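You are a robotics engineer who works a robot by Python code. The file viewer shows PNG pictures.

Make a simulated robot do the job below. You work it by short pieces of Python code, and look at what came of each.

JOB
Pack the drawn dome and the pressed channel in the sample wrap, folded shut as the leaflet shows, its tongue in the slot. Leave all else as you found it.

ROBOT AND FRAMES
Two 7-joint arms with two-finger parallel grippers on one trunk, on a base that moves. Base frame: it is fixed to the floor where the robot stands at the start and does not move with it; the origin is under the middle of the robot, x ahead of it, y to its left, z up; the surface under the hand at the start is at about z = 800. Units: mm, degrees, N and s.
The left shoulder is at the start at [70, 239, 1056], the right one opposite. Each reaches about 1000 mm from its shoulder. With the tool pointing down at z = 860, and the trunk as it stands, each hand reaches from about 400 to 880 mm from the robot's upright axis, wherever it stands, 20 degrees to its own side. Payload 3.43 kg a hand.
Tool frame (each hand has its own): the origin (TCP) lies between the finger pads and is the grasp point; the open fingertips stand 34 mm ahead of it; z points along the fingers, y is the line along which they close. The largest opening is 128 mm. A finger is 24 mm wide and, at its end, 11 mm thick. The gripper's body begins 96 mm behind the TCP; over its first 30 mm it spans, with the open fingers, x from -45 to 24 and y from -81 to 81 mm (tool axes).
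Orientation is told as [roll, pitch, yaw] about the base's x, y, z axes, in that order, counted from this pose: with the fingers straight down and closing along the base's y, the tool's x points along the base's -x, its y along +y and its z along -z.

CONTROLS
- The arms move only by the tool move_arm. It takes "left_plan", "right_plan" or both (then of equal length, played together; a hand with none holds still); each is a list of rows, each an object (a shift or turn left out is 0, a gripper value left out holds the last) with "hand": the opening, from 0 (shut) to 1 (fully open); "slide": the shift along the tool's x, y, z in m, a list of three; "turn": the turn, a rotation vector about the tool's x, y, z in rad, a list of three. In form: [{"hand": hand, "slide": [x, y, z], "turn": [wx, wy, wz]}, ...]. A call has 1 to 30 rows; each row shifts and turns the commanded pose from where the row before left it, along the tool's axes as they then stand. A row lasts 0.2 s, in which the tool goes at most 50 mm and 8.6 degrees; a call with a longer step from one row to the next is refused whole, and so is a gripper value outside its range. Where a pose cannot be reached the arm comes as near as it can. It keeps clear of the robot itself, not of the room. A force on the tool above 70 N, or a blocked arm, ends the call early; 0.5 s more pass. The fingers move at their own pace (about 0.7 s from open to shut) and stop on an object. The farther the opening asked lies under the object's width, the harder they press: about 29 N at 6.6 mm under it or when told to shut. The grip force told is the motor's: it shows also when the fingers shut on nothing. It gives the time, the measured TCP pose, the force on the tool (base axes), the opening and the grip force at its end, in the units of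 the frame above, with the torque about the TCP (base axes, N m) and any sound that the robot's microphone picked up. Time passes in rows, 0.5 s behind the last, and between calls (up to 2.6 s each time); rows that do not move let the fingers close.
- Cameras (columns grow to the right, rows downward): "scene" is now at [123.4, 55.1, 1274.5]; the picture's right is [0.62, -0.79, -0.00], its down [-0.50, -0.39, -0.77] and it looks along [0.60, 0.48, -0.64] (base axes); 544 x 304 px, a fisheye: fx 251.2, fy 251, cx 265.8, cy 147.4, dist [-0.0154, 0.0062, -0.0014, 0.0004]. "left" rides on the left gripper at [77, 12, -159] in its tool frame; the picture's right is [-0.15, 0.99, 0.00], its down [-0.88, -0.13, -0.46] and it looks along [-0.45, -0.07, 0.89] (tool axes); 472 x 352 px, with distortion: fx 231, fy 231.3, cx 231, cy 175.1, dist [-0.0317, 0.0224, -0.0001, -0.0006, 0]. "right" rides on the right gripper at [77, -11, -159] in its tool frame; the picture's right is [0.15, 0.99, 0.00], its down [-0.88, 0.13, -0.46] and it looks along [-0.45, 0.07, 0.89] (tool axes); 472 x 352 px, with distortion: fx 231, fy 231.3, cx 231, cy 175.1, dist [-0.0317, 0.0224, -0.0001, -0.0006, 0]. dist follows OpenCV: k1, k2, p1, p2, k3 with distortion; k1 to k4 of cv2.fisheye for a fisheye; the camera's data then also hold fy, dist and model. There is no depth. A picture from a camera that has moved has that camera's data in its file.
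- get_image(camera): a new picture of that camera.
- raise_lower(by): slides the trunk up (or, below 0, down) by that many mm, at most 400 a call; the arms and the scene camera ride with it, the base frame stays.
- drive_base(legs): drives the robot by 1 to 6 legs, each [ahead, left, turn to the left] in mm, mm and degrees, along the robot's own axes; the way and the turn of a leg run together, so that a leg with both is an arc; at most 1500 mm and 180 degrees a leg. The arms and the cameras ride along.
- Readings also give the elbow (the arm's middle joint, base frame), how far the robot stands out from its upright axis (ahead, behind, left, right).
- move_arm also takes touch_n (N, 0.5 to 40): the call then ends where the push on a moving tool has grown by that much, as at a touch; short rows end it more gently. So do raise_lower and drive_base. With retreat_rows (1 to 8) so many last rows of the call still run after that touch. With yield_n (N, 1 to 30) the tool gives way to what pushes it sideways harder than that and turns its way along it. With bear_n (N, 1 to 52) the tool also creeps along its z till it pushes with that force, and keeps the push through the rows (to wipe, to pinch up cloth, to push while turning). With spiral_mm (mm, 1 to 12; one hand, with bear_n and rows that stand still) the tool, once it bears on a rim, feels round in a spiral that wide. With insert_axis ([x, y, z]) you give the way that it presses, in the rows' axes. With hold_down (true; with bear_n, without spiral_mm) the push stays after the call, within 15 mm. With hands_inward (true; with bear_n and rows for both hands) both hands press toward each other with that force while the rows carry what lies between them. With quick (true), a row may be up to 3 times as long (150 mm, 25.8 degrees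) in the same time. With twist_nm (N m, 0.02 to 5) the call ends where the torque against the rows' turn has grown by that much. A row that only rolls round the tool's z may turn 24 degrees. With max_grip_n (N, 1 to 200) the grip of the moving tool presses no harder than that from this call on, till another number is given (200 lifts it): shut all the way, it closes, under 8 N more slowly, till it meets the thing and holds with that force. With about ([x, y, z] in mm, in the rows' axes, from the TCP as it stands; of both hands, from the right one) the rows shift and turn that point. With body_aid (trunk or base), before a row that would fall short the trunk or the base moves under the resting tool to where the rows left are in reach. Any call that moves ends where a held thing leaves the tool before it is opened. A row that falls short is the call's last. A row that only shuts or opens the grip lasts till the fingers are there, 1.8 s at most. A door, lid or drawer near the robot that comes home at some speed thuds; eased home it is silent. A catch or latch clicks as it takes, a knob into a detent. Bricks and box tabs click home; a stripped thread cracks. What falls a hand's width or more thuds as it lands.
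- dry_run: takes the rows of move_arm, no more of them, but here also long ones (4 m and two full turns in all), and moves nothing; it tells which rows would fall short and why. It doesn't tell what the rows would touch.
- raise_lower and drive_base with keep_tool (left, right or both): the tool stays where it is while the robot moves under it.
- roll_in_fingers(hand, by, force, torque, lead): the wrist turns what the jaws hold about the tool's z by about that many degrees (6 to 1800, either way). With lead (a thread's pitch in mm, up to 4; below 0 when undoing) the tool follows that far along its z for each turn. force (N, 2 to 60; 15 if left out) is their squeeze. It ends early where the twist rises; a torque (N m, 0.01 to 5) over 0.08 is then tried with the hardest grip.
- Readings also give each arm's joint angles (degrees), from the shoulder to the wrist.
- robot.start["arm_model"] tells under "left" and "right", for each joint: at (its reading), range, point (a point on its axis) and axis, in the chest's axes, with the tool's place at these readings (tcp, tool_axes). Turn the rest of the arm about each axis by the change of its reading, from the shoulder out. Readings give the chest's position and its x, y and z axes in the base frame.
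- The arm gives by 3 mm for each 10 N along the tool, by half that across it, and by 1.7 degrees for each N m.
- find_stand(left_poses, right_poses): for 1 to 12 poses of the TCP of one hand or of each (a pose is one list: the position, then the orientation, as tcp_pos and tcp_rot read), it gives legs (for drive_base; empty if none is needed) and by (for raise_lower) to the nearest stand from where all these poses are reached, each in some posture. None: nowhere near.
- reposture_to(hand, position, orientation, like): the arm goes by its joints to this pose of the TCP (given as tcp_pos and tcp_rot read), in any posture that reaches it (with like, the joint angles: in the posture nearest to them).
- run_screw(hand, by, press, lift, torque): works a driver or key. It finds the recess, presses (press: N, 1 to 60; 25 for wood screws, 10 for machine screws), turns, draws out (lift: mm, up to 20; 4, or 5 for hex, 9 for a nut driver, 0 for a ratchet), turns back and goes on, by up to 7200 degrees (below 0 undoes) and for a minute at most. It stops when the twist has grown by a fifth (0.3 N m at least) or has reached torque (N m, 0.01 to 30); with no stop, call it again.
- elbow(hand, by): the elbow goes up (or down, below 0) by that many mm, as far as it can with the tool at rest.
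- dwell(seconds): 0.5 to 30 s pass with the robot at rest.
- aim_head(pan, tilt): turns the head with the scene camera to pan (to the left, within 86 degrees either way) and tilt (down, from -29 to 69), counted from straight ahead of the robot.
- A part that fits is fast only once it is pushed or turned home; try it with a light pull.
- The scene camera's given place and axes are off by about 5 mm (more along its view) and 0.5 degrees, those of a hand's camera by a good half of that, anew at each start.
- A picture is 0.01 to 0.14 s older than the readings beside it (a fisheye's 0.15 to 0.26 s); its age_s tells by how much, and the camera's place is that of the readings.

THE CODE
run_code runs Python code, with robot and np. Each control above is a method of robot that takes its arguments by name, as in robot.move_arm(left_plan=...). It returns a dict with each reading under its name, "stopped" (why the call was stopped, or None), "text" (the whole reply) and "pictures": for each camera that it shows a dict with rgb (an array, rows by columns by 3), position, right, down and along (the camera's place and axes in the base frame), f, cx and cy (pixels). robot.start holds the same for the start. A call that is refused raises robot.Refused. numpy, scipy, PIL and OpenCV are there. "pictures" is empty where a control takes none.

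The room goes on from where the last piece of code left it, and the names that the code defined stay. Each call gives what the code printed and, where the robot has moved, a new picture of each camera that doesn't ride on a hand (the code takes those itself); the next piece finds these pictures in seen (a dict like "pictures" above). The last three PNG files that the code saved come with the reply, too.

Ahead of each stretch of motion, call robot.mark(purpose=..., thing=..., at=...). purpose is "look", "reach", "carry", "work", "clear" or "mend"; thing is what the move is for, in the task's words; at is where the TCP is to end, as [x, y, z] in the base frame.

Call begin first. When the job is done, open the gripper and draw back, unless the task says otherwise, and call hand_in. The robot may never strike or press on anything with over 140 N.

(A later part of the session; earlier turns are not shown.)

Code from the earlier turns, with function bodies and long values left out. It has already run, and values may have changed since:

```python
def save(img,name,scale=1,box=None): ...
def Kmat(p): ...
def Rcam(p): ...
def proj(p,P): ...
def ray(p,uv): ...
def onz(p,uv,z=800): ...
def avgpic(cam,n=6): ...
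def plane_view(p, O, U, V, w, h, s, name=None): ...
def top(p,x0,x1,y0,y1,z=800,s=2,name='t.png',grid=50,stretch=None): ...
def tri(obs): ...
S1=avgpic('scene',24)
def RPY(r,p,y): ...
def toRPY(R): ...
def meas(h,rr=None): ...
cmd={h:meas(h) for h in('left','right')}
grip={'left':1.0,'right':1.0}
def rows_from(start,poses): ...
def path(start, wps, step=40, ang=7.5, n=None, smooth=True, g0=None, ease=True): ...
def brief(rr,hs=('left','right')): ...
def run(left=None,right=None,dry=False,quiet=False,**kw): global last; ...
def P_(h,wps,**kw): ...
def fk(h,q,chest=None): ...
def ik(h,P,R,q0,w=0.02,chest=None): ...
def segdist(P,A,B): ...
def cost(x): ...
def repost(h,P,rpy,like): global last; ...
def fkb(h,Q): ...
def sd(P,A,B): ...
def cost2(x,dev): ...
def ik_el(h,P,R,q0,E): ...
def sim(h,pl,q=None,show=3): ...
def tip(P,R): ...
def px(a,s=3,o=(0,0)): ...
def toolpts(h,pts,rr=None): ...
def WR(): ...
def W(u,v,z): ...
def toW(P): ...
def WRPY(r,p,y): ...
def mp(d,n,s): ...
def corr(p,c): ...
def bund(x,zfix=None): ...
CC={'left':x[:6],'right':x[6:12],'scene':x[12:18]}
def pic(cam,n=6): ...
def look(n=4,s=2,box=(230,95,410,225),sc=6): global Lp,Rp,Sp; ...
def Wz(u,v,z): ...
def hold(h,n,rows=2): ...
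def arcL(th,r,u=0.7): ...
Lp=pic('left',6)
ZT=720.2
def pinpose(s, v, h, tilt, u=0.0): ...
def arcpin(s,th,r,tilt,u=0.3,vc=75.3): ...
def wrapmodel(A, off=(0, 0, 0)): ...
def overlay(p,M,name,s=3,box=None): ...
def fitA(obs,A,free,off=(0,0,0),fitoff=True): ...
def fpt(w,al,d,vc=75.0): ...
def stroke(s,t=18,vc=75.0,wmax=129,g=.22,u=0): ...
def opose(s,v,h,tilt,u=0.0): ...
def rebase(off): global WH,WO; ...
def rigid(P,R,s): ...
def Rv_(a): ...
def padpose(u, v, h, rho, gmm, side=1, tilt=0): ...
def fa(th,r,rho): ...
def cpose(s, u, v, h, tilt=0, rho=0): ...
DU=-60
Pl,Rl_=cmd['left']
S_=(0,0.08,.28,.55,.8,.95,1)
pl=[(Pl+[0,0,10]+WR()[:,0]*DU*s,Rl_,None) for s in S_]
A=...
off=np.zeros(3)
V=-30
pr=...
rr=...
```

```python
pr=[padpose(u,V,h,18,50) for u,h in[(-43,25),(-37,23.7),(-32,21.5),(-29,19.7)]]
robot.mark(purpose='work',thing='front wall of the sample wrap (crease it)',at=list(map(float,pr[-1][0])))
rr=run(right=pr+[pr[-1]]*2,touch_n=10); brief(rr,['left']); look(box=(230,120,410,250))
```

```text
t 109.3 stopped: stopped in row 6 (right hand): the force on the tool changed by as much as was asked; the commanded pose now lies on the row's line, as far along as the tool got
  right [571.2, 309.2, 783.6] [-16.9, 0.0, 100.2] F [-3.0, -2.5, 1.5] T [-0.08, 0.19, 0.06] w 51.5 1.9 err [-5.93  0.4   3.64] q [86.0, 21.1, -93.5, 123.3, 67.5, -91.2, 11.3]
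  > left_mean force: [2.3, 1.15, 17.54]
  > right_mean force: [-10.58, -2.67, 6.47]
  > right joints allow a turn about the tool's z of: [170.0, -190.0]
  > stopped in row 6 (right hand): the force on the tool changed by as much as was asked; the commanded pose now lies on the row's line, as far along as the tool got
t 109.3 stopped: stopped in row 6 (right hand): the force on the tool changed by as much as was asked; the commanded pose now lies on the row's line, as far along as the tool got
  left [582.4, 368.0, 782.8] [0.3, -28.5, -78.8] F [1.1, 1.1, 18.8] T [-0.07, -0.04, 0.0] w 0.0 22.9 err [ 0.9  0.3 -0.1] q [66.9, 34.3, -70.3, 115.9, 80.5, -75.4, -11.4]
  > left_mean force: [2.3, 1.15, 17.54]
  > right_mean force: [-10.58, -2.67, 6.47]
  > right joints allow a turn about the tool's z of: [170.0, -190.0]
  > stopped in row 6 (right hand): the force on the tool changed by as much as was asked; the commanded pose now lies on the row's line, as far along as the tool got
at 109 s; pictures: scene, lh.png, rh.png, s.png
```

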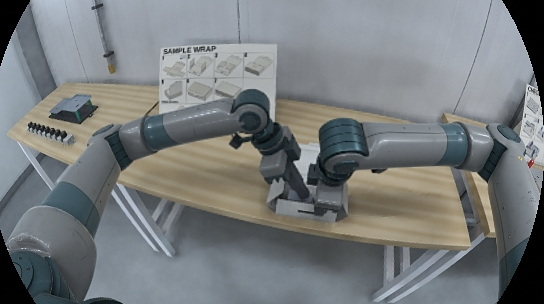

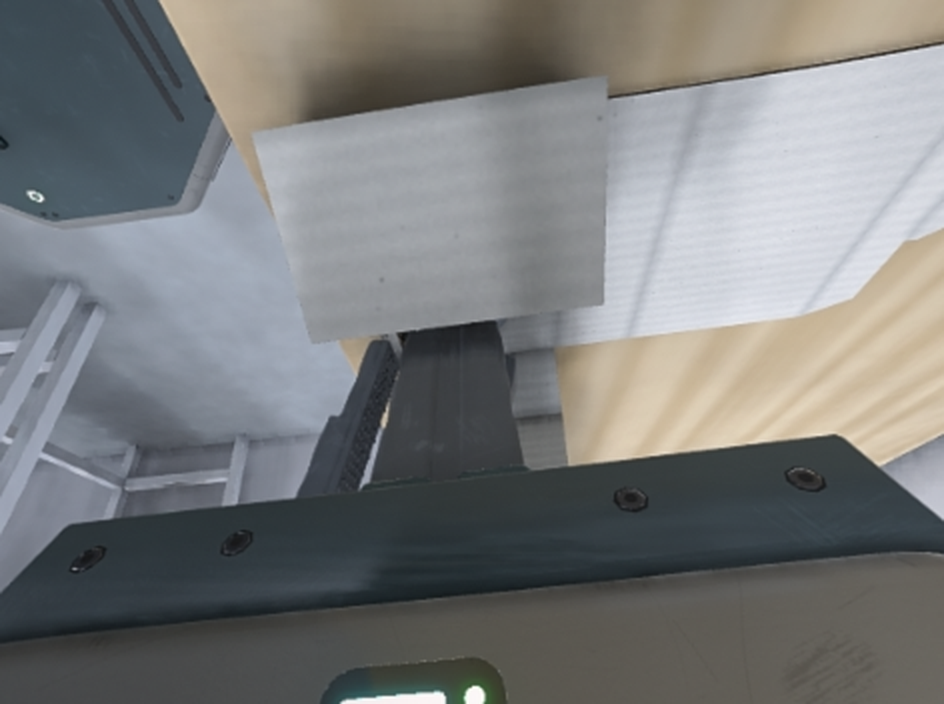

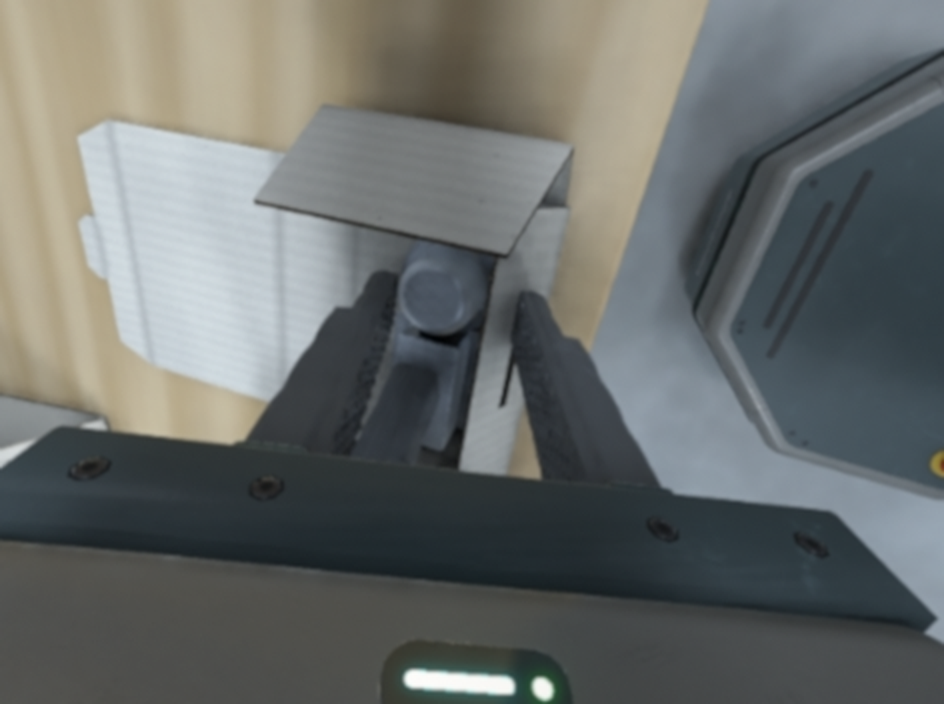

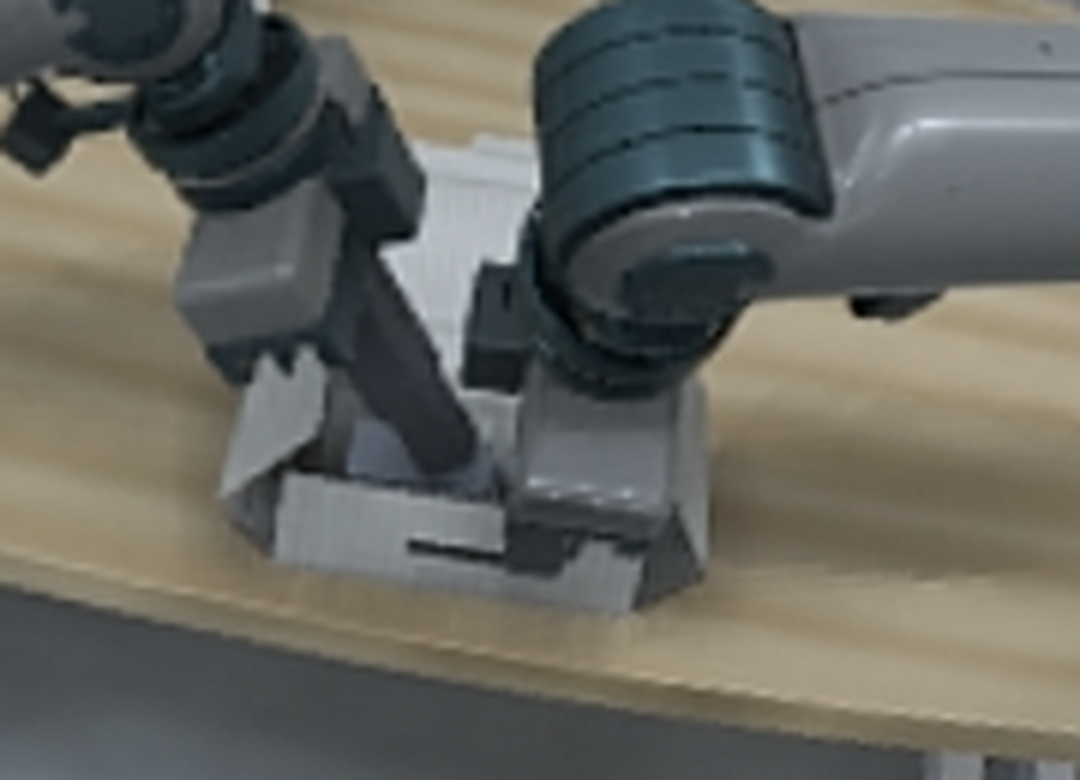

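```python
pr=[padpose(u,V,h,rho,50) for u,h,rho in[(-44,25,17),(-56,28,15)]]+[padpose(-66,V,36,11,66),padpose(-68,V,46,6,88),cpose(-1,-8,-32,49,3,2)+(.85,),cpose(-1,0,-36,49,6,0)+(.9,)]
robot.mark(purpose='clear',thing='front wall of the sample wrap',at=list(map(float,pr[-1][0])))
rr=run(right=pr); brief(rr,['left']); look(box=(230,120,410,250))
```

```text
t 111.1 stopped: None
  right [596.2, 301.7, 803.5] [-0.5, -6.3, 100.0] F [-0.4, 0.2, 0.3] T [-0.01, 0.01, 0.03] w 115.1 0.1 err [ 1.92 -0.43  0.49] q [84.7, 25.6, -86.0, 111.3, 86.1, -87.0, -5.6]
  > right joints allow a turn about the tool's z of: [180.0, -160.0]
t 111.1 stopped: None
  left [582.4, 368.0, 782.9] [0.3, -28.5, -78.8] F [0.7, 0.4, 16.6] T [-0.04, -0.09, 0.01] w 0.0 22.6 err [0.9 0.3 0. ] q [67.0, 34.3, -70.3, 116.0, 80.5, -75.5, -11.4]
  > right joints allow a turn about the tool's z of: [180.0, -160.0]
at 111 s; pictures: scene, lh.png, rh.png, s.png
```

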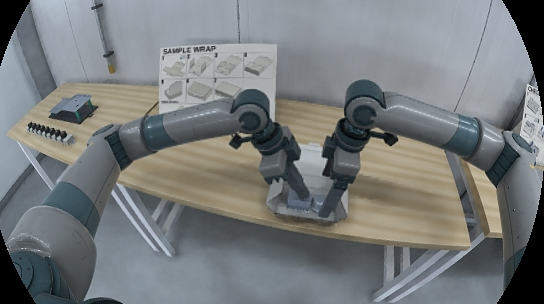

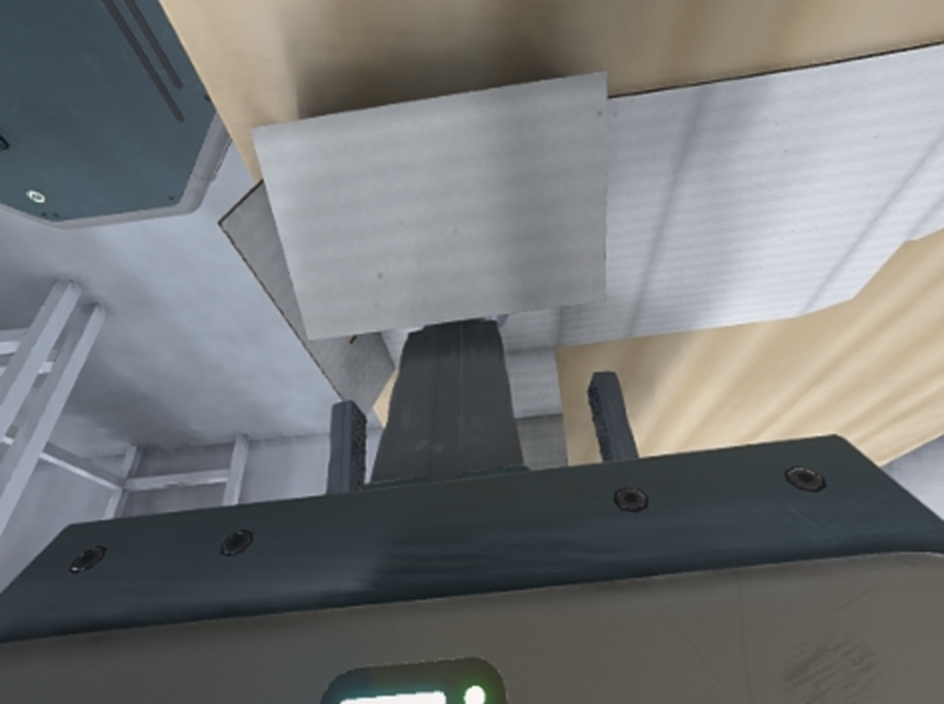

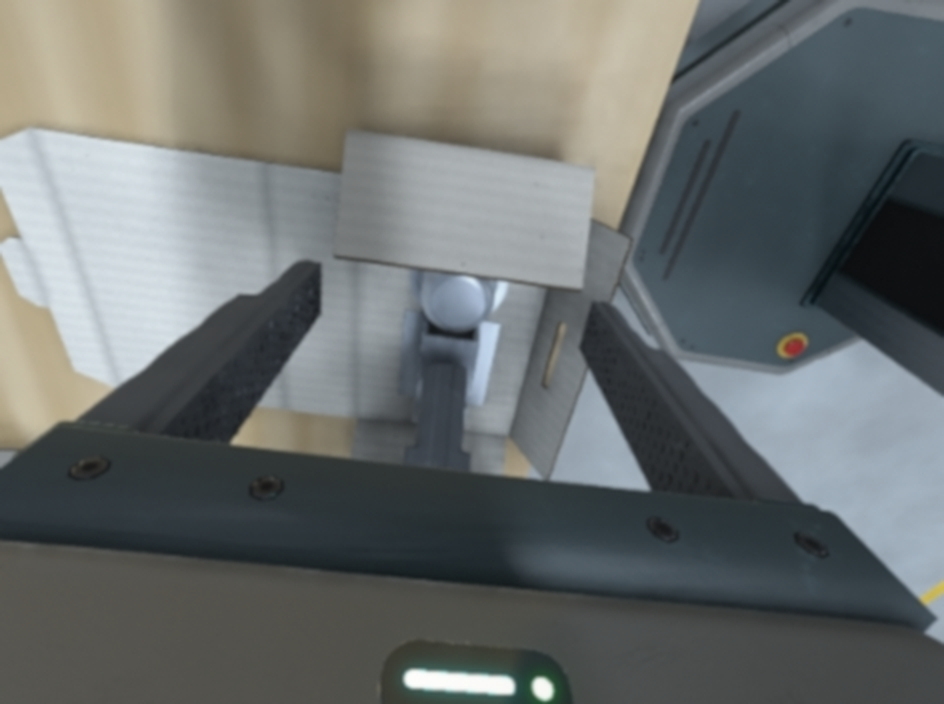

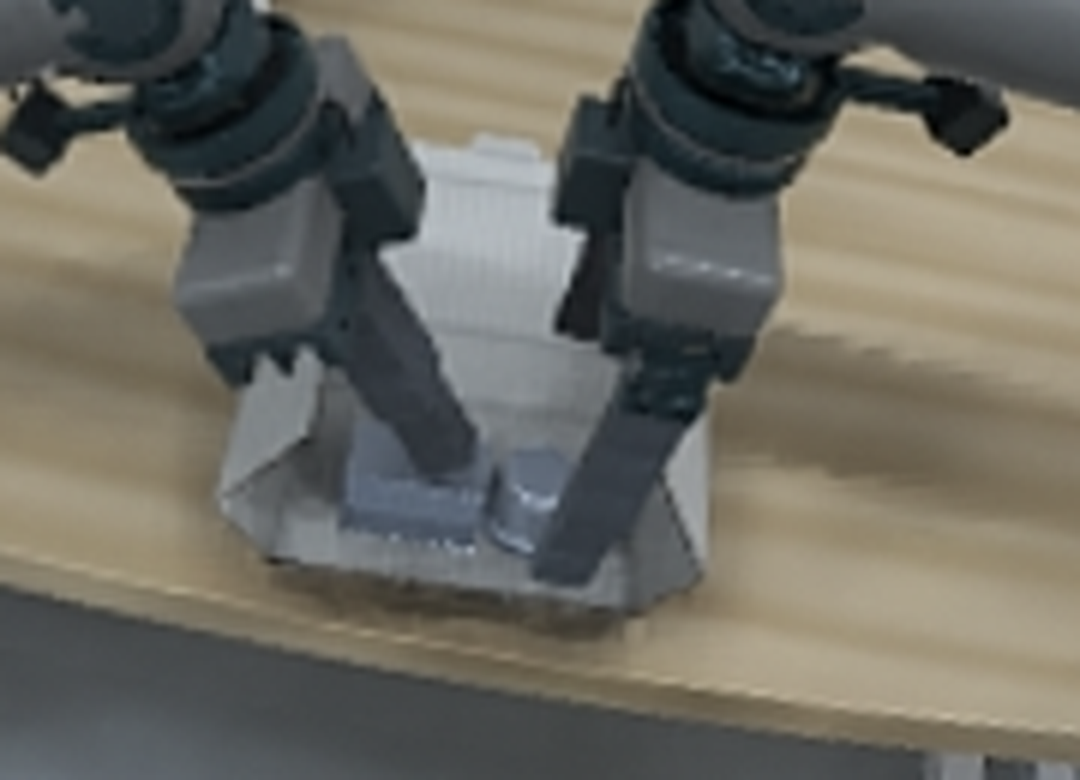

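```python
A['front']=55
A,off=fitA([(Lp,2,(0,0),[('front',2,219,224),('wL',3,251,128),('wL',2,608,72),('fL',3,309,340),('fL',2,605,300),('lip',3,852,299)]),(Sp,6,(230,120),[('wL',3,219,495),('wR',3,707,570)]),(Rp,2,(0,0),[('lip',0,33,128),('lip',2,73,371),('front',3,631,239),('front',2,549,478),('wR',3,595,171),('wR',2,346,131),('fR',3,582,289),('fR',2,335,257)])],A,['wL','fL','wR','fR','front'])
rebase(off); off=np.zeros(3); M=wrapmodel(A); print(toW(M['fR'])[1:3],toW(M['fL'])[1:3])
print(toW(onz(corr(S1,CC['scene']),px([(480,386),(823,398)]),ZT)))
```

```text
fit {'wL': 51.7, 'fL': 75.7, 'wR': 55.6, 'fR': 63.4, 'front': 61.8} [1.14 1.44 0.5 ] rms 0.77
WO [588.26 342.69 721.67] WH 10.533176196194296
[[ 49.7  -99.9   34.9 ]
 [ 41.2  -70.71  87.55]] [[ 49.7  102.22  33.2 ]
 [ 41.2   65.65  81.02]]
[[201.32 559.01  -1.47]
 [262.74 139.59  -1.47]]
at 111 s; pictures: none, as the robot has not moved
```

```python
cmd['left']=(meas('left')[0]-[0,0,7.5],cmd['left'][1]); grip['left']=0.0; grip['right']=.9
pl=P_('left',[cpose(1,2,15,48,28)+(0,),cpose(1,90,30,48,33)+(0,),cpose(1,150,92,32,50)+(0,),cpose(1,168,97,13.5,55)+(0,)],n=13)
pr=P_('right',[cpose(-1,0,-80,52,24)+(.9,),cpose(-1,0,-98,44,36)+(.88,),cpose(-1,0,-90,19,45)+(.86,)],n=11)
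Pc0,Rc0=pr[-1][:2]; pr+=[(Pc0,Rc0,.83),(Pc0,Rc0,94.5/128)]
robot.mark(purpose='reach',thing='lid of the sample wrap',at=list(map(float,pl[-1][0])))
rr=run(left=pl,right=pr,dry=True)
def tilted(a):
    c=Wz(-52.2,0,ZT); Q=Rv_(-a); return (c+Q@(Pc0-c),Q@Rc0,None)
if 'every row' in rr['text']:
    rr=run(left=pl,right=pr)
    if not rr['stopped']:
        robot.mark(purpose='work',thing='sample wrap (tip it to raise the lid off the bench)',at=list(map(float,tilted(13)[0])))
        rr=run(right=[tilted(a) for a in(1.5,5,9,12,13)])
    look(box=(230,110,410,240))
```

```text
every row is in reach
t 114.2 stopped: None
  left [729.8, 494.5, 751.8] [-0.3, -54.7, -79.6] F [0.3, -0.6, 0.1] T [-0.04, -0.03, 0.02] w 0.0 23.4 err [-0.8  -1.65 -1.4 ] q [56.0, 35.5, -53.3, 75.7, 108.3, -69.5, -65.7]
  right [610.7, 229.6, 763.0] [-0.6, -45.3, 101.0] F [0.2, -0.7, 1.7] T [0.03, -0.03, -0.01] w 97.5 12.6 err [ 1.59 -0.97 -0.24] q [62.9, 50.5, -73.4, 112.6, 99.8, -54.7, -41.0]
  > left joints allow a turn about the tool's z of: [100.0, -260.0]
  > right joints allow a turn about the tool's z of: [260.0, -130.0]
t 115.6 stopped: None
  right [599.8, 227.7, 772.9] [-18.8, -44.0, 113.9] F [-0.2, 1.5, 3.0] T [0.09, 0.14, -0.05] w 97.5 12.0 err [ 1.53 -0.86 -0.98] q [60.9, 54.3, -72.9, 121.5, 86.5, -47.3, -38.4]
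  > right joints allow a turn about the tool's z of: [210.0, -130.0]
at 116 s; pictures: scene, lh.png, rh.png, s.png
```

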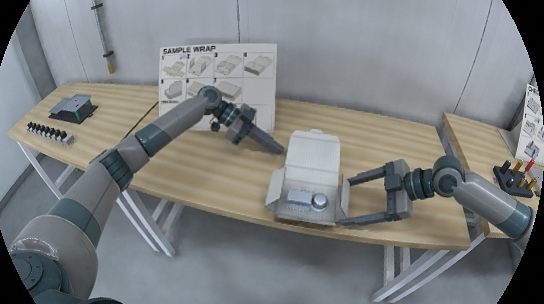

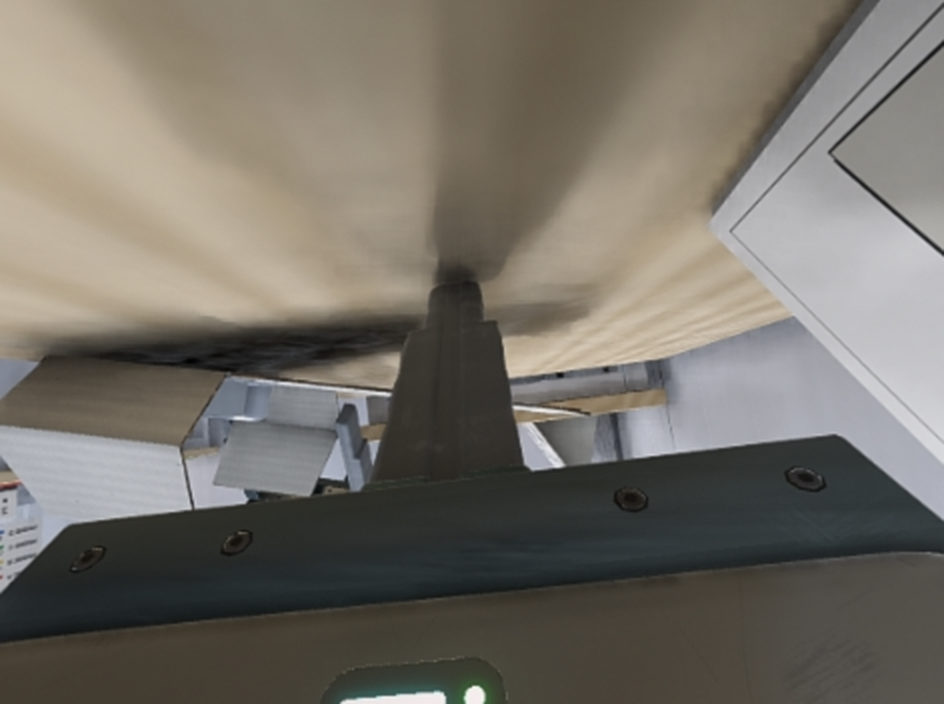

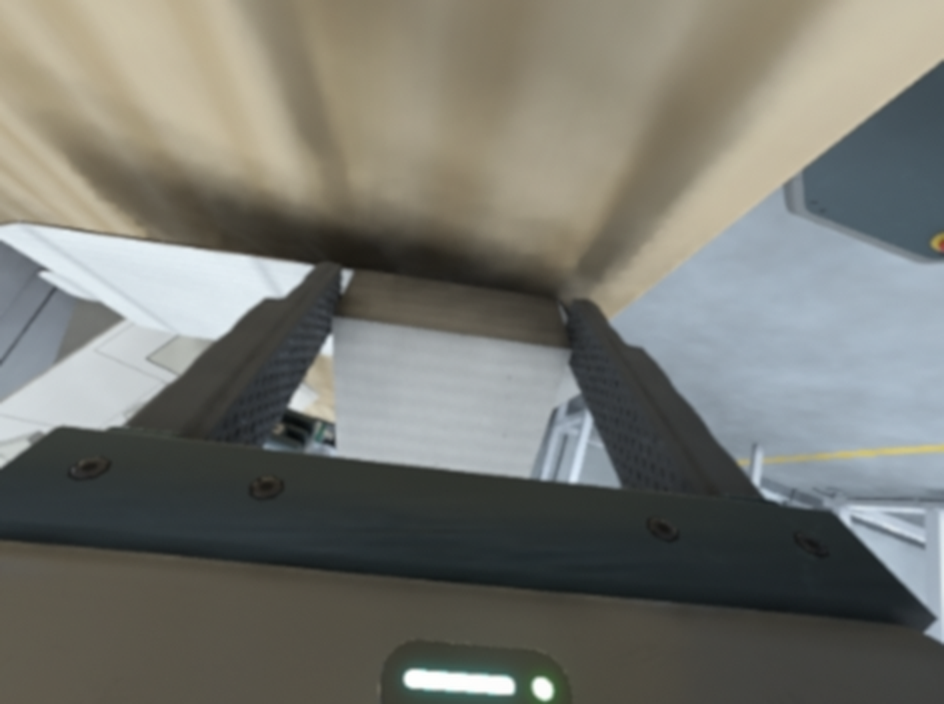

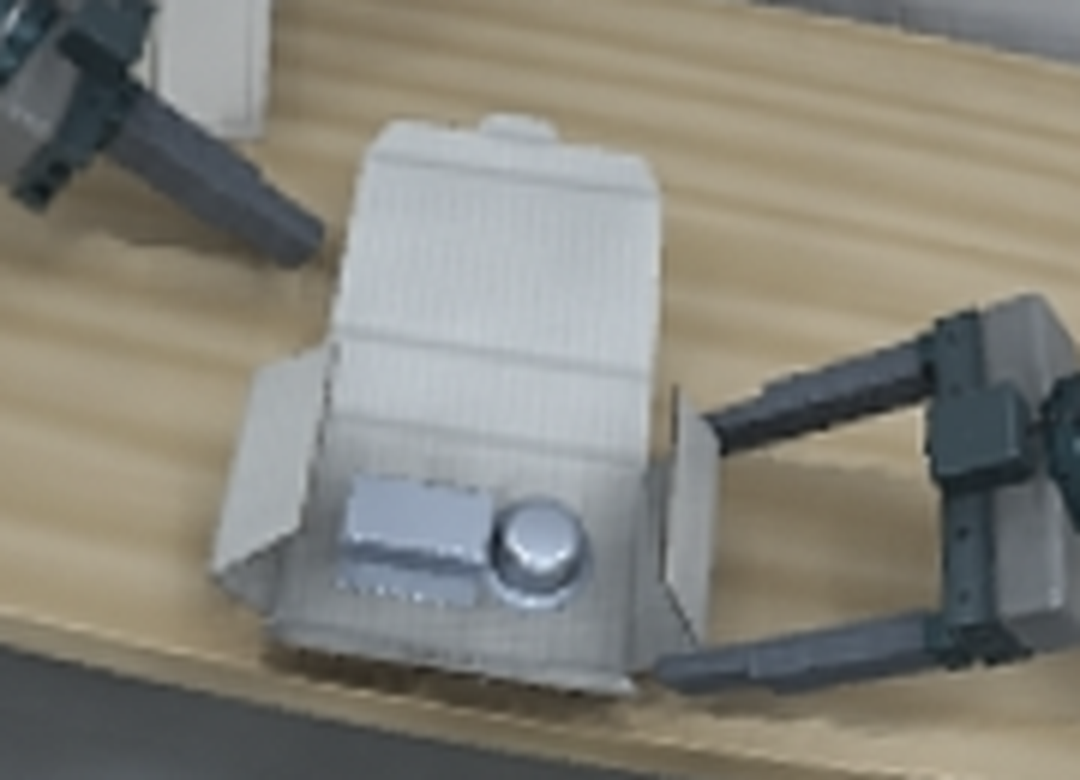

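```python
def onv(p,uv,v):
    d=ray(p,uv)@WR(); o=toW(p['position']); return o+d*((v-o[1])/d[:,1])[:,None]
e=onv(Lp,px([(395,390),(515,405),(228,374)],2),76); print(e)
def lidc(w,al,d,v=61,tilt=55):
    w,a=np.radians([w,al]); o=11*abs(np.sin(a))+(24.5*np.cos(a) if np.cos(a)>0 else -9.8*np.cos(a))+.75
    return cpose(1,50.7+44.8*np.cos(w)+d*np.cos(a)+o*np.sin(a),v,1+44.8*np.sin(w)+d*np.sin(a)-o*np.cos(a),tilt)+(None,)
pl=[cpose(1,168,v,13.5,55)+(None,) for v in(88,72,61)]+[cpose(1,168,61,20,55)+(None,),cpose(1,168,61,30,55)+(None,)]+[lidc(*s) for s in[(22,38,75),(30,50,75),(39,64,76),(48,78,77),(57,92,78),(65,106,79),(72,119,80),(78,131,82),(84,143,84),(87,152,85)]]
pr=[tilted(a) for a in(13,13,13,10,6,2.5,0)]
robot.mark(purpose='work',thing='back wall and lid of the sample wrap (fold over)',at=list(map(float,pl[-1][0])))
rr=run(left=pl,right=pr,dry=True)
if 'every row' in rr['text'] and e[0,2]>30:
    rr=run(left=pl+[pl[-1]]*2,right=pr); look(box=(230,110,410,240))
```

```text
[[130.58  76.    39.81]
 [185.66  76.    53.75]
 [ 47.96  76.    21.5 ]]
every row is in reach
t 119.1 stopped: None
  left [556.8, 427.8, 838.0] [-0.2, -54.8, -79.6] F [-0.2, -0.1, -0.5] T [0.02, 0.0, 0.0] w 0.0 22.7 err [-0.3   0.53 -0.21] q [53.1, 50.6, -54.7, 119.9, 100.3, -57.2, -33.6]
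  right [610.9, 229.5, 762.0] [-0.6, -45.5, 101.1] F [0.0, 0.0, 3.0] T [0.12, -0.01, -0.03] w 97.5 12.1 err [ 1.79 -1.07 -1.24] q [62.2, 50.4, -72.8, 112.3, 99.9, -54.8, -41.5]
  > left_mean force: [-0.75, -0.17, -0.41]
  > right_mean force: [0.77, 0.33, 2.51]
  > left joints allow a turn about the tool's z of: [140.0, -210.0]
  > right joints allow a turn about the tool's z of: [260.0, -130.0]
at 119 s; pictures: scene, lh.png, rh.png, s.png
```

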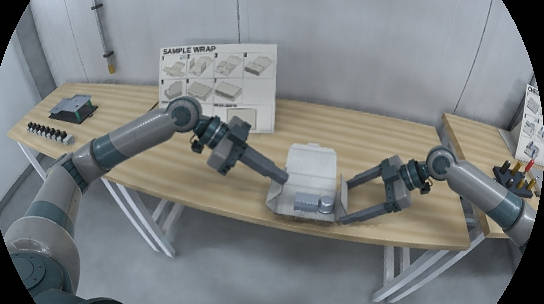

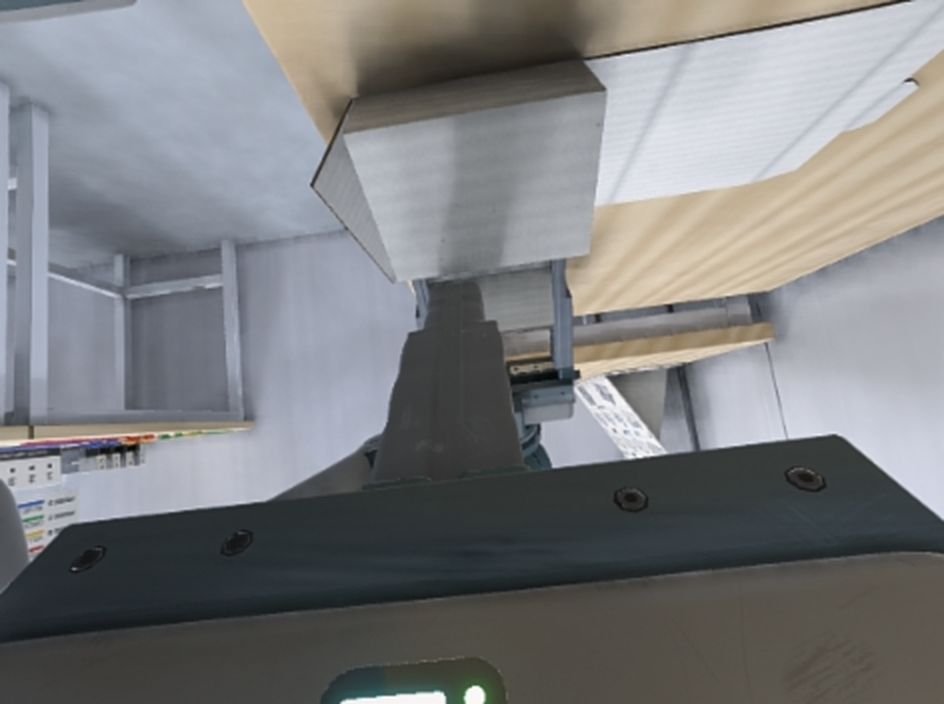

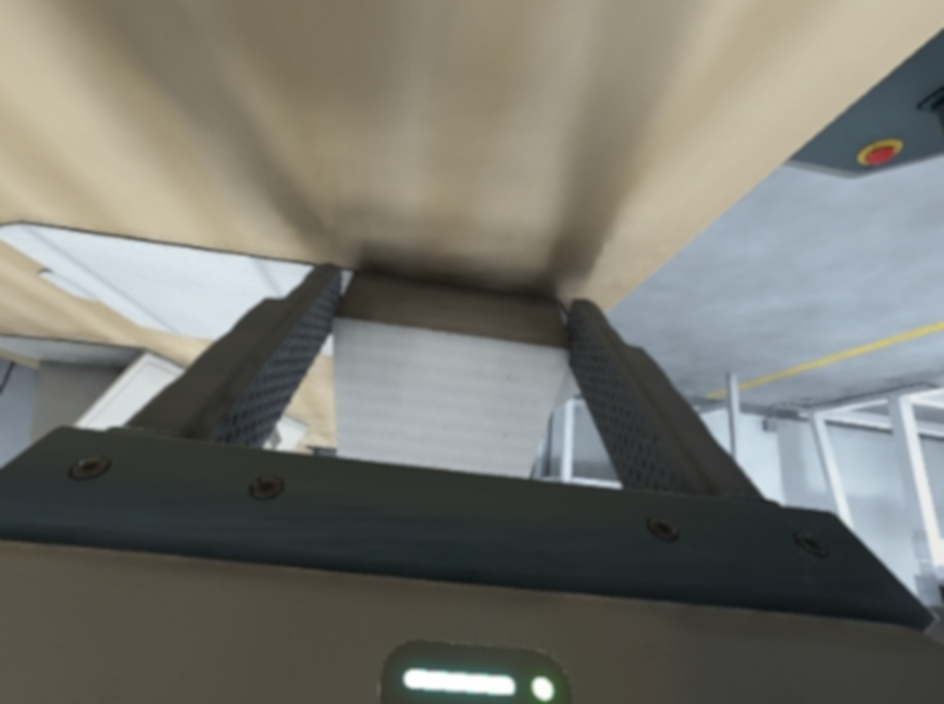

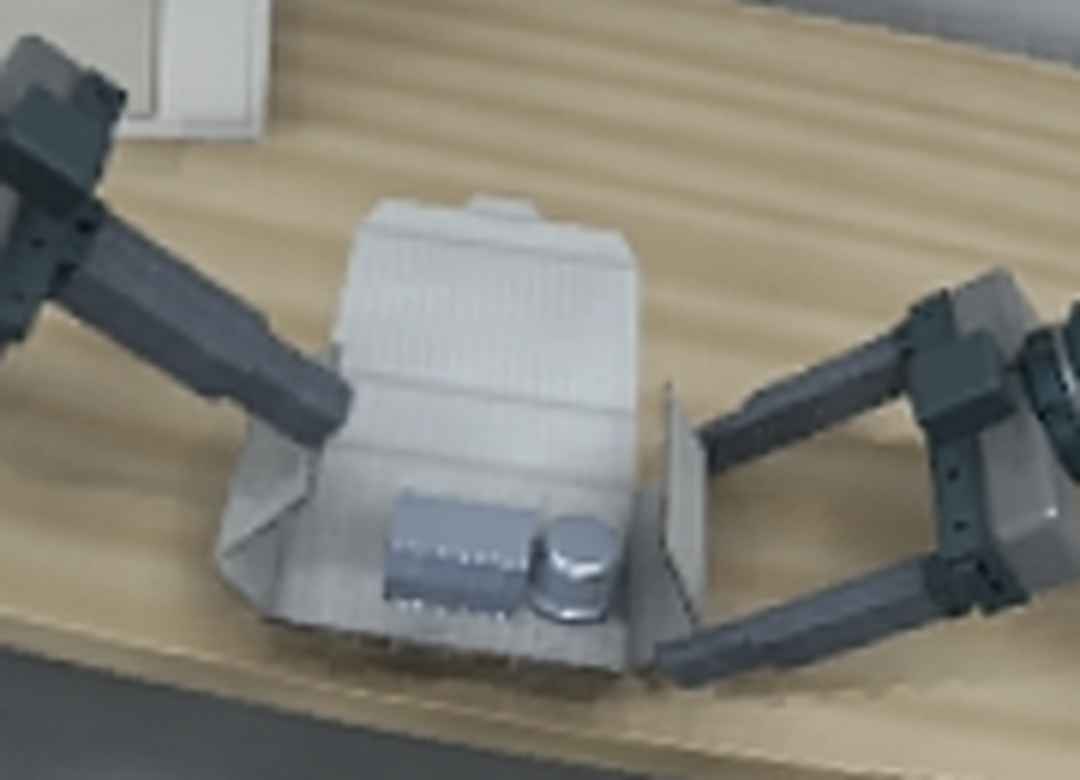

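```python
def lpush(u,z,tilt=15,v=0,rho=0):
    # left hand shut; near bottom edge of the fingertips at (u,v,z)
    R=Rv_(-rho)@WRPY(0,-tilt,-90); return (Wz(u,v,ZT+z)-R@np.array([0,-11,34.]),R,None)
pl=P_('left',[lpush(130,108,30,30),lpush(244,88,16),lpush(243,36,15)],n=12)
pr=[tilted(a) for a in(0,0,0,0,0,0,1.5,5,9,12,13,13)]
robot.mark(purpose='mend',thing='lid of the sample wrap (reach behind its far end)',at=list(map(float,pl[-1][0])))
pl2=[lpush(u,z) for u,z in[(230,37),(220,46),(207,58),(188,74),(165,90),(138,102),(108,110),(76,117),(48,118),(26,114),(6,108),(-12,97),(-22,88)]]
rr=run(left=pl+pl2,right=pr,dry=True)
if 'every row' in rr['text']:
    rr=run(left=pl,right=pr); look(box=(230,95,410,225))
```

```text
every row is in reach
t 122.8 stopped: None
  left [836.0, 395.2, 790.0] [-0.2, -14.6, -79.5] F [-0.2, -0.7, -0.4] T [-0.01, -0.01, 0.0] w 0.0 22.6 err [-0.37 -2.58  0.96] q [82.0, 7.4, -75.6, 47.0, 86.4, -84.8, -50.6]
  right [600.0, 226.1, 772.8] [-18.5, -43.8, 113.4] F [0.8, -0.4, 1.2] T [0.0, 0.06, 0.0] w 97.5 11.9 err [ 1.73 -2.46 -1.08] q [61.7, 54.4, -73.8, 121.8, 86.1, -47.1, -37.5]
  > left joints allow a turn about the tool's z of: [120.0, -220.0]
  > right joints allow a turn about the tool's z of: [210.0, -130.0]
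at 123 s; pictures: scene, lh.png, rh.png, s.png
```

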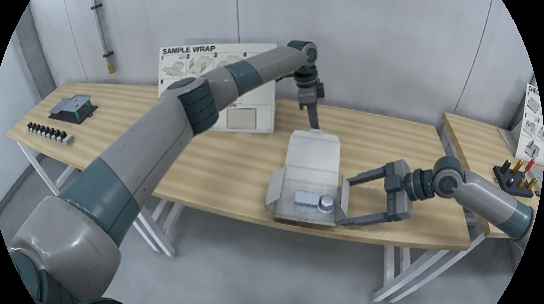

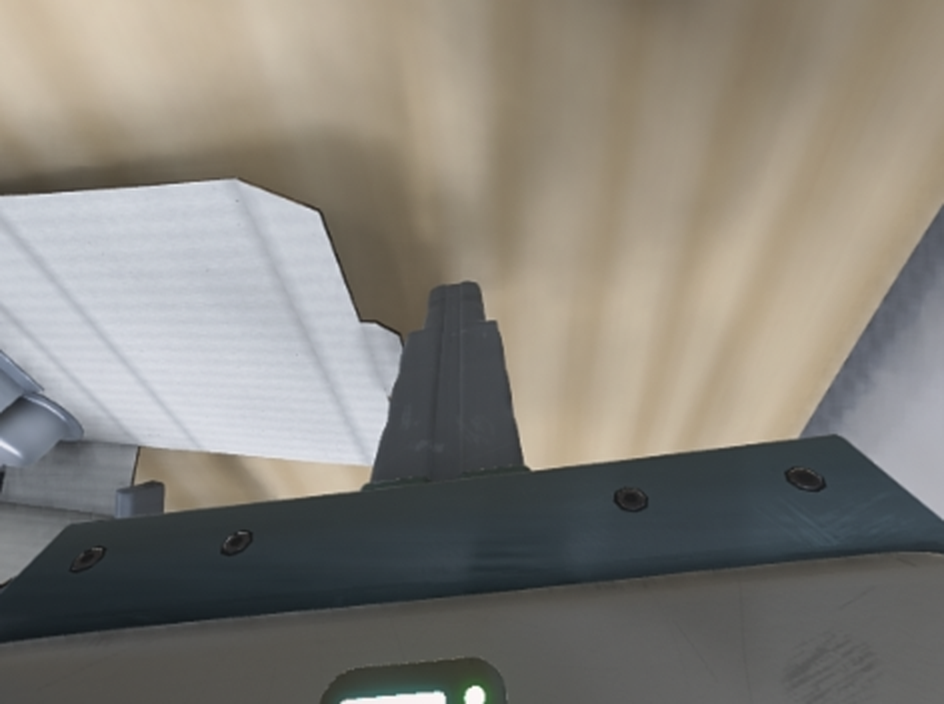

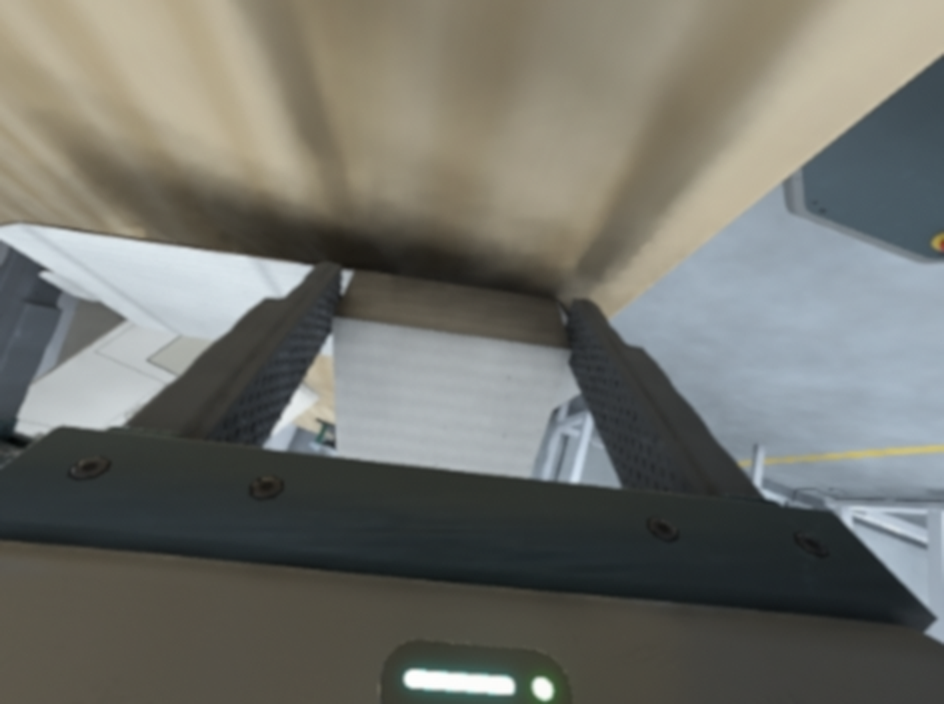

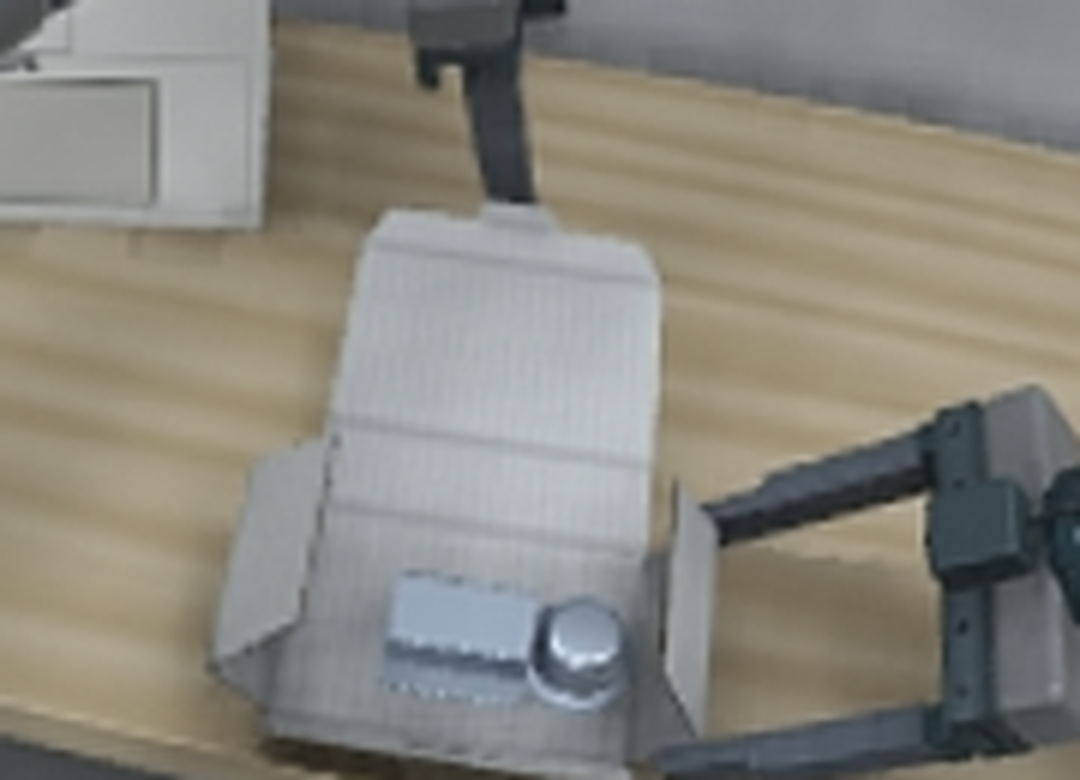

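```python
pl2=[lpush(u,z,v=v) for u,z,v in[(230,37,-5),(220,46,-9),(207,58,-12),(188,74,-14),(165,90,-15),(138,102,-15),(108,110,-14),(76,117,-10),(48,118,-5),(26,114,0),(6,108,0),(-12,97,0),(-22,88,0)]]
robot.mark(purpose='work',thing='back wall of the sample wrap (fold up)',at=list(map(float,pl2[7][0])))
rr=run(left=pl2[:5],right=[tilted(a) for a in(13,13,12,10,7)]); look(box=(230,95,410,225))
```

```text
t 124.4 stopped: None
  left [761.1, 368.0, 841.6] [-0.1, -14.6, -79.6] F [1.5, 2.2, 1.0] T [0.01, 0.01, -0.04] w 0.0 22.3 err [-1.33 -0.77 -1.44] q [82.8, 15.0, -73.6, 72.9, 86.6, -89.2, -32.1]
  right [603.9, 228.6, 768.2] [-9.5, -45.0, 107.4] F [-4.5, -3.3, 5.5] T [0.03, 0.68, 0.15] w 97.5 12.5 err [ 0.33 -0.94 -1.08] q [62.5, 52.6, -73.6, 117.5, 93.7, -50.8, -39.7]
  > left joints allow a turn about the tool's z of: [140.0, -200.0]
  > right joints allow a turn about the tool's z of: [210.0, -130.0]
at 124 s; pictures: scene, lh.png, rh.png, s.png
```

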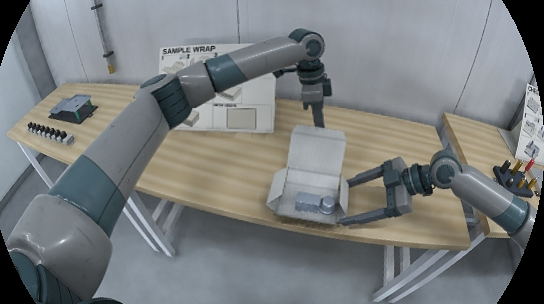

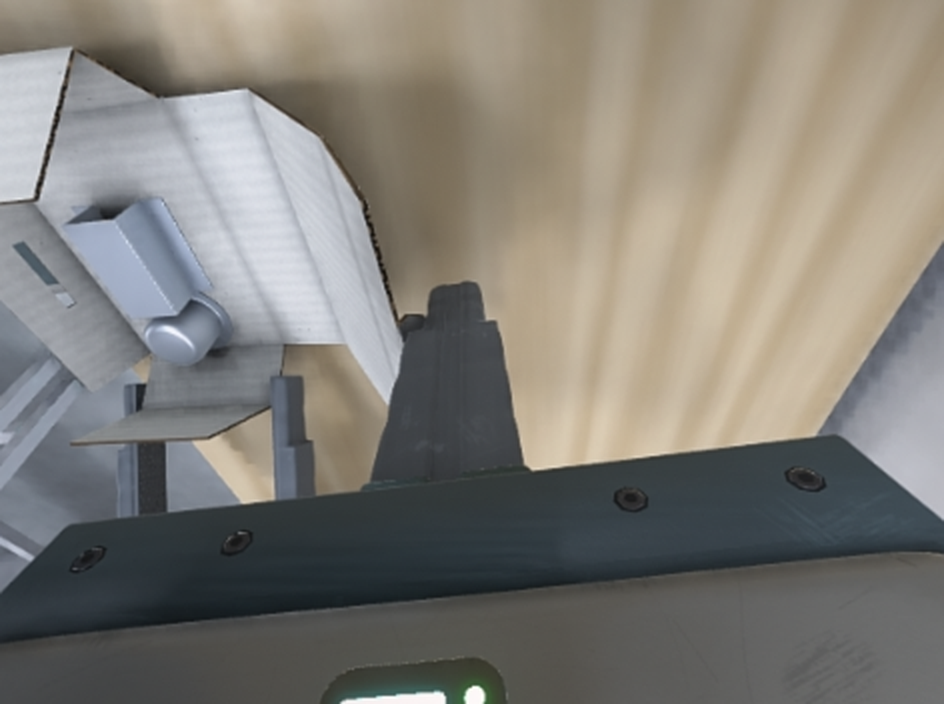

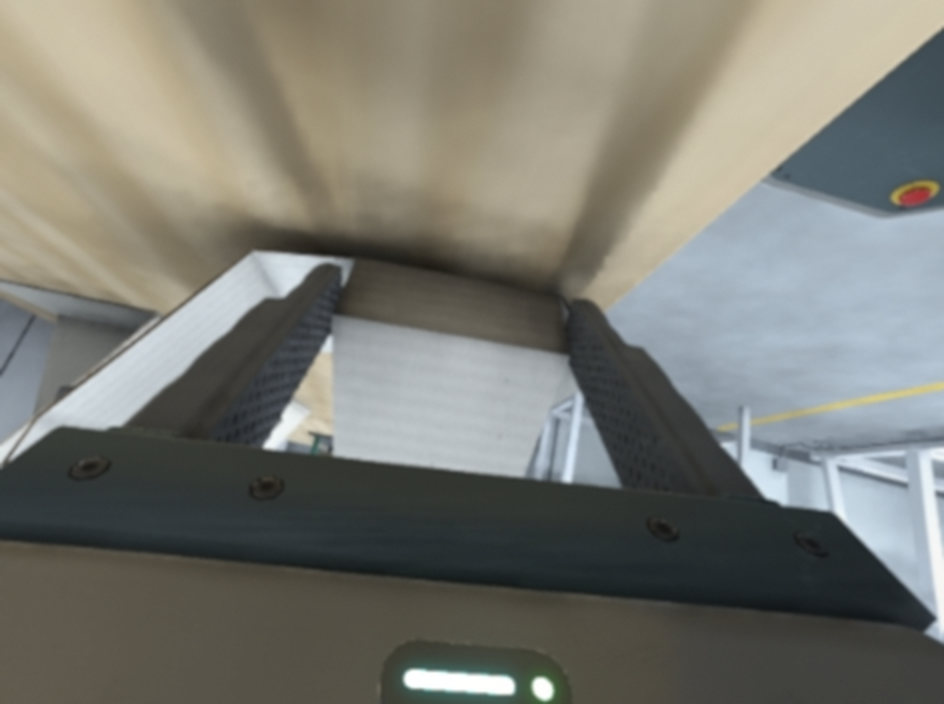

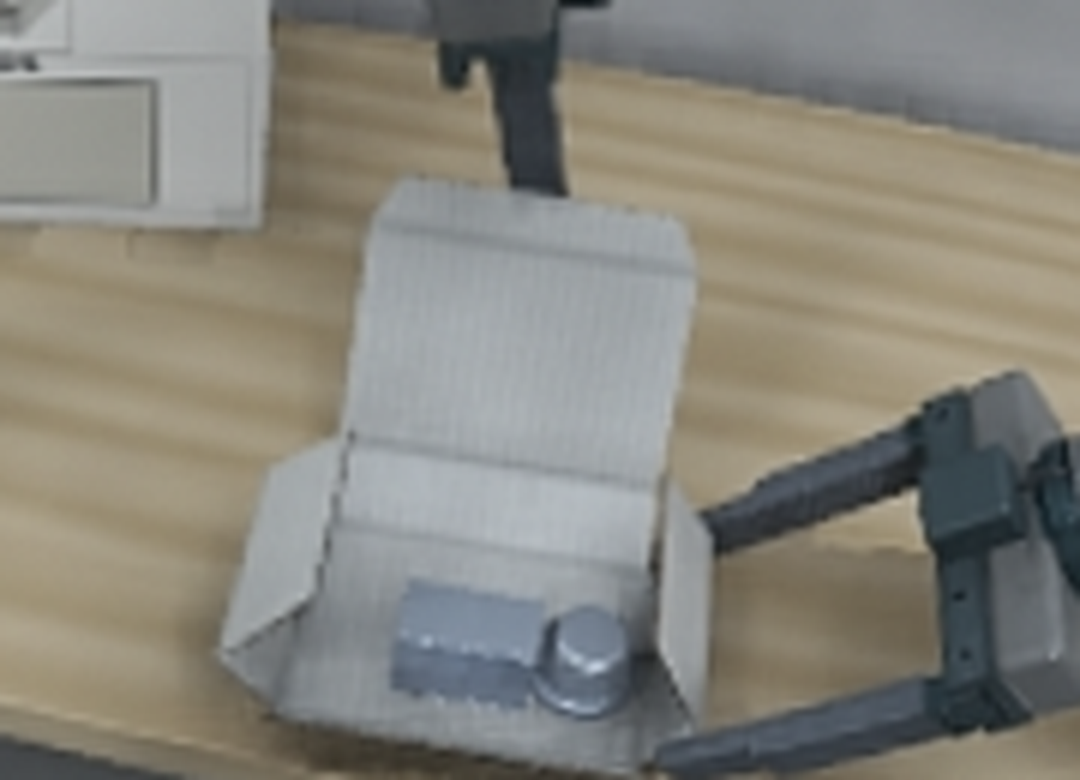

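```python
print(onv(Lp,px([(160,97),(246,90),(322,135)],2),70),onv(Lp,px([(365,200)],2),56),onv(Lp,px([(398,320),(424,316)],2),12))
for a,b in[((322,135),(372,215)),((365,200),(403,180)),((246,90),(347,437))]:
    X,e=tri([(Lp,px(a,2)),(Sp,px(b,6,(230,95)))]); print(toW(X),e)
save(Lp['rgb'],'a.png',8,(160,110,280,220))
```

```text
[[ 44.05  70.     2.65]
 [ 94.93  70.    26.4 ]
 [146.93  70.   117.16]] [[156.75  56.   131.73]] [[154.7   12.   127.61]
 [163.6   12.   127.47]]
[145.3   68.98 111.74] [0.3, 0.3]
[155.28  55.86 127.11] [1.7, 1.7]
[92.29 68.22 19.6 ] [0.8, 0.8]
at 124 s; pictures: a.png
```

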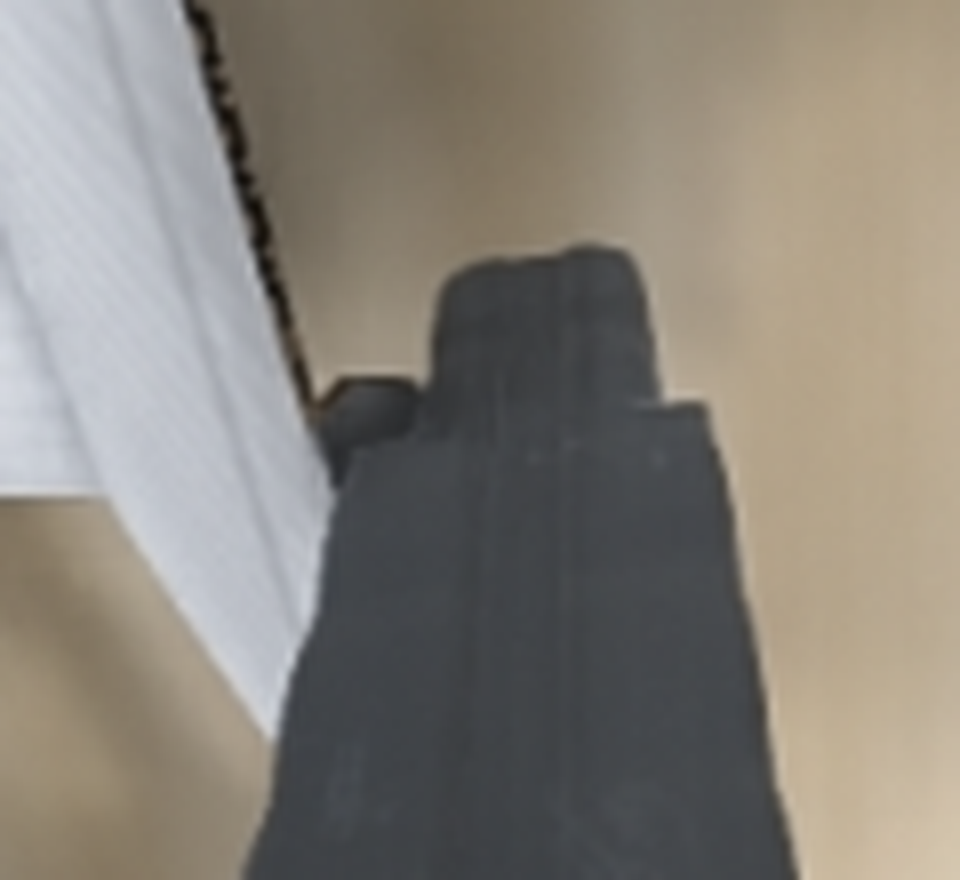

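```python
pl2=[lpush(u,z,v=v,rho=rho) for u,z,v,rho in[(160,105,-10,-3),(138,120,-7,-7),(112,129,-6,-10),(84,134,-5,-10),(58,135,-4,-7),(34,133,-3,-4)]]
robot.mark(purpose='work',thing='back wall of the sample wrap (fold up)',at=list(map(float,pl2[-1][0])))
rr=run(left=pl2,right=[tilted(a) for a in(6,4,2,0.5,0,0)]); look(box=(230,95,410,225))
```

```text
t 126.2 stopped: None
  left [632.3, 355.8, 884.0] [-4.2, -14.6, -78.4] F [0.4, 0.3, 0.0] T [0.01, -0.01, 0.01] w 0.0 22.5 err [-1.37 -1.23 -1.19] q [83.0, 22.7, -70.9, 99.5, 93.3, -93.5, -11.5]
  right [610.8, 229.9, 763.7] [-1.5, -45.2, 101.9] F [-2.5, -1.5, 3.9] T [0.13, -0.24, 0.06] w 97.5 11.8 err [ 1.69 -0.67  0.46] q [63.1, 50.6, -73.5, 112.9, 99.5, -54.5, -41.0]
  > left joints allow a turn about the tool's z of: [160.0, -180.0]
  > right joints allow a turn about the tool's z of: [260.0, -130.0]
at 126 s; pictures: scene, lh.png, rh.png, s.png
```

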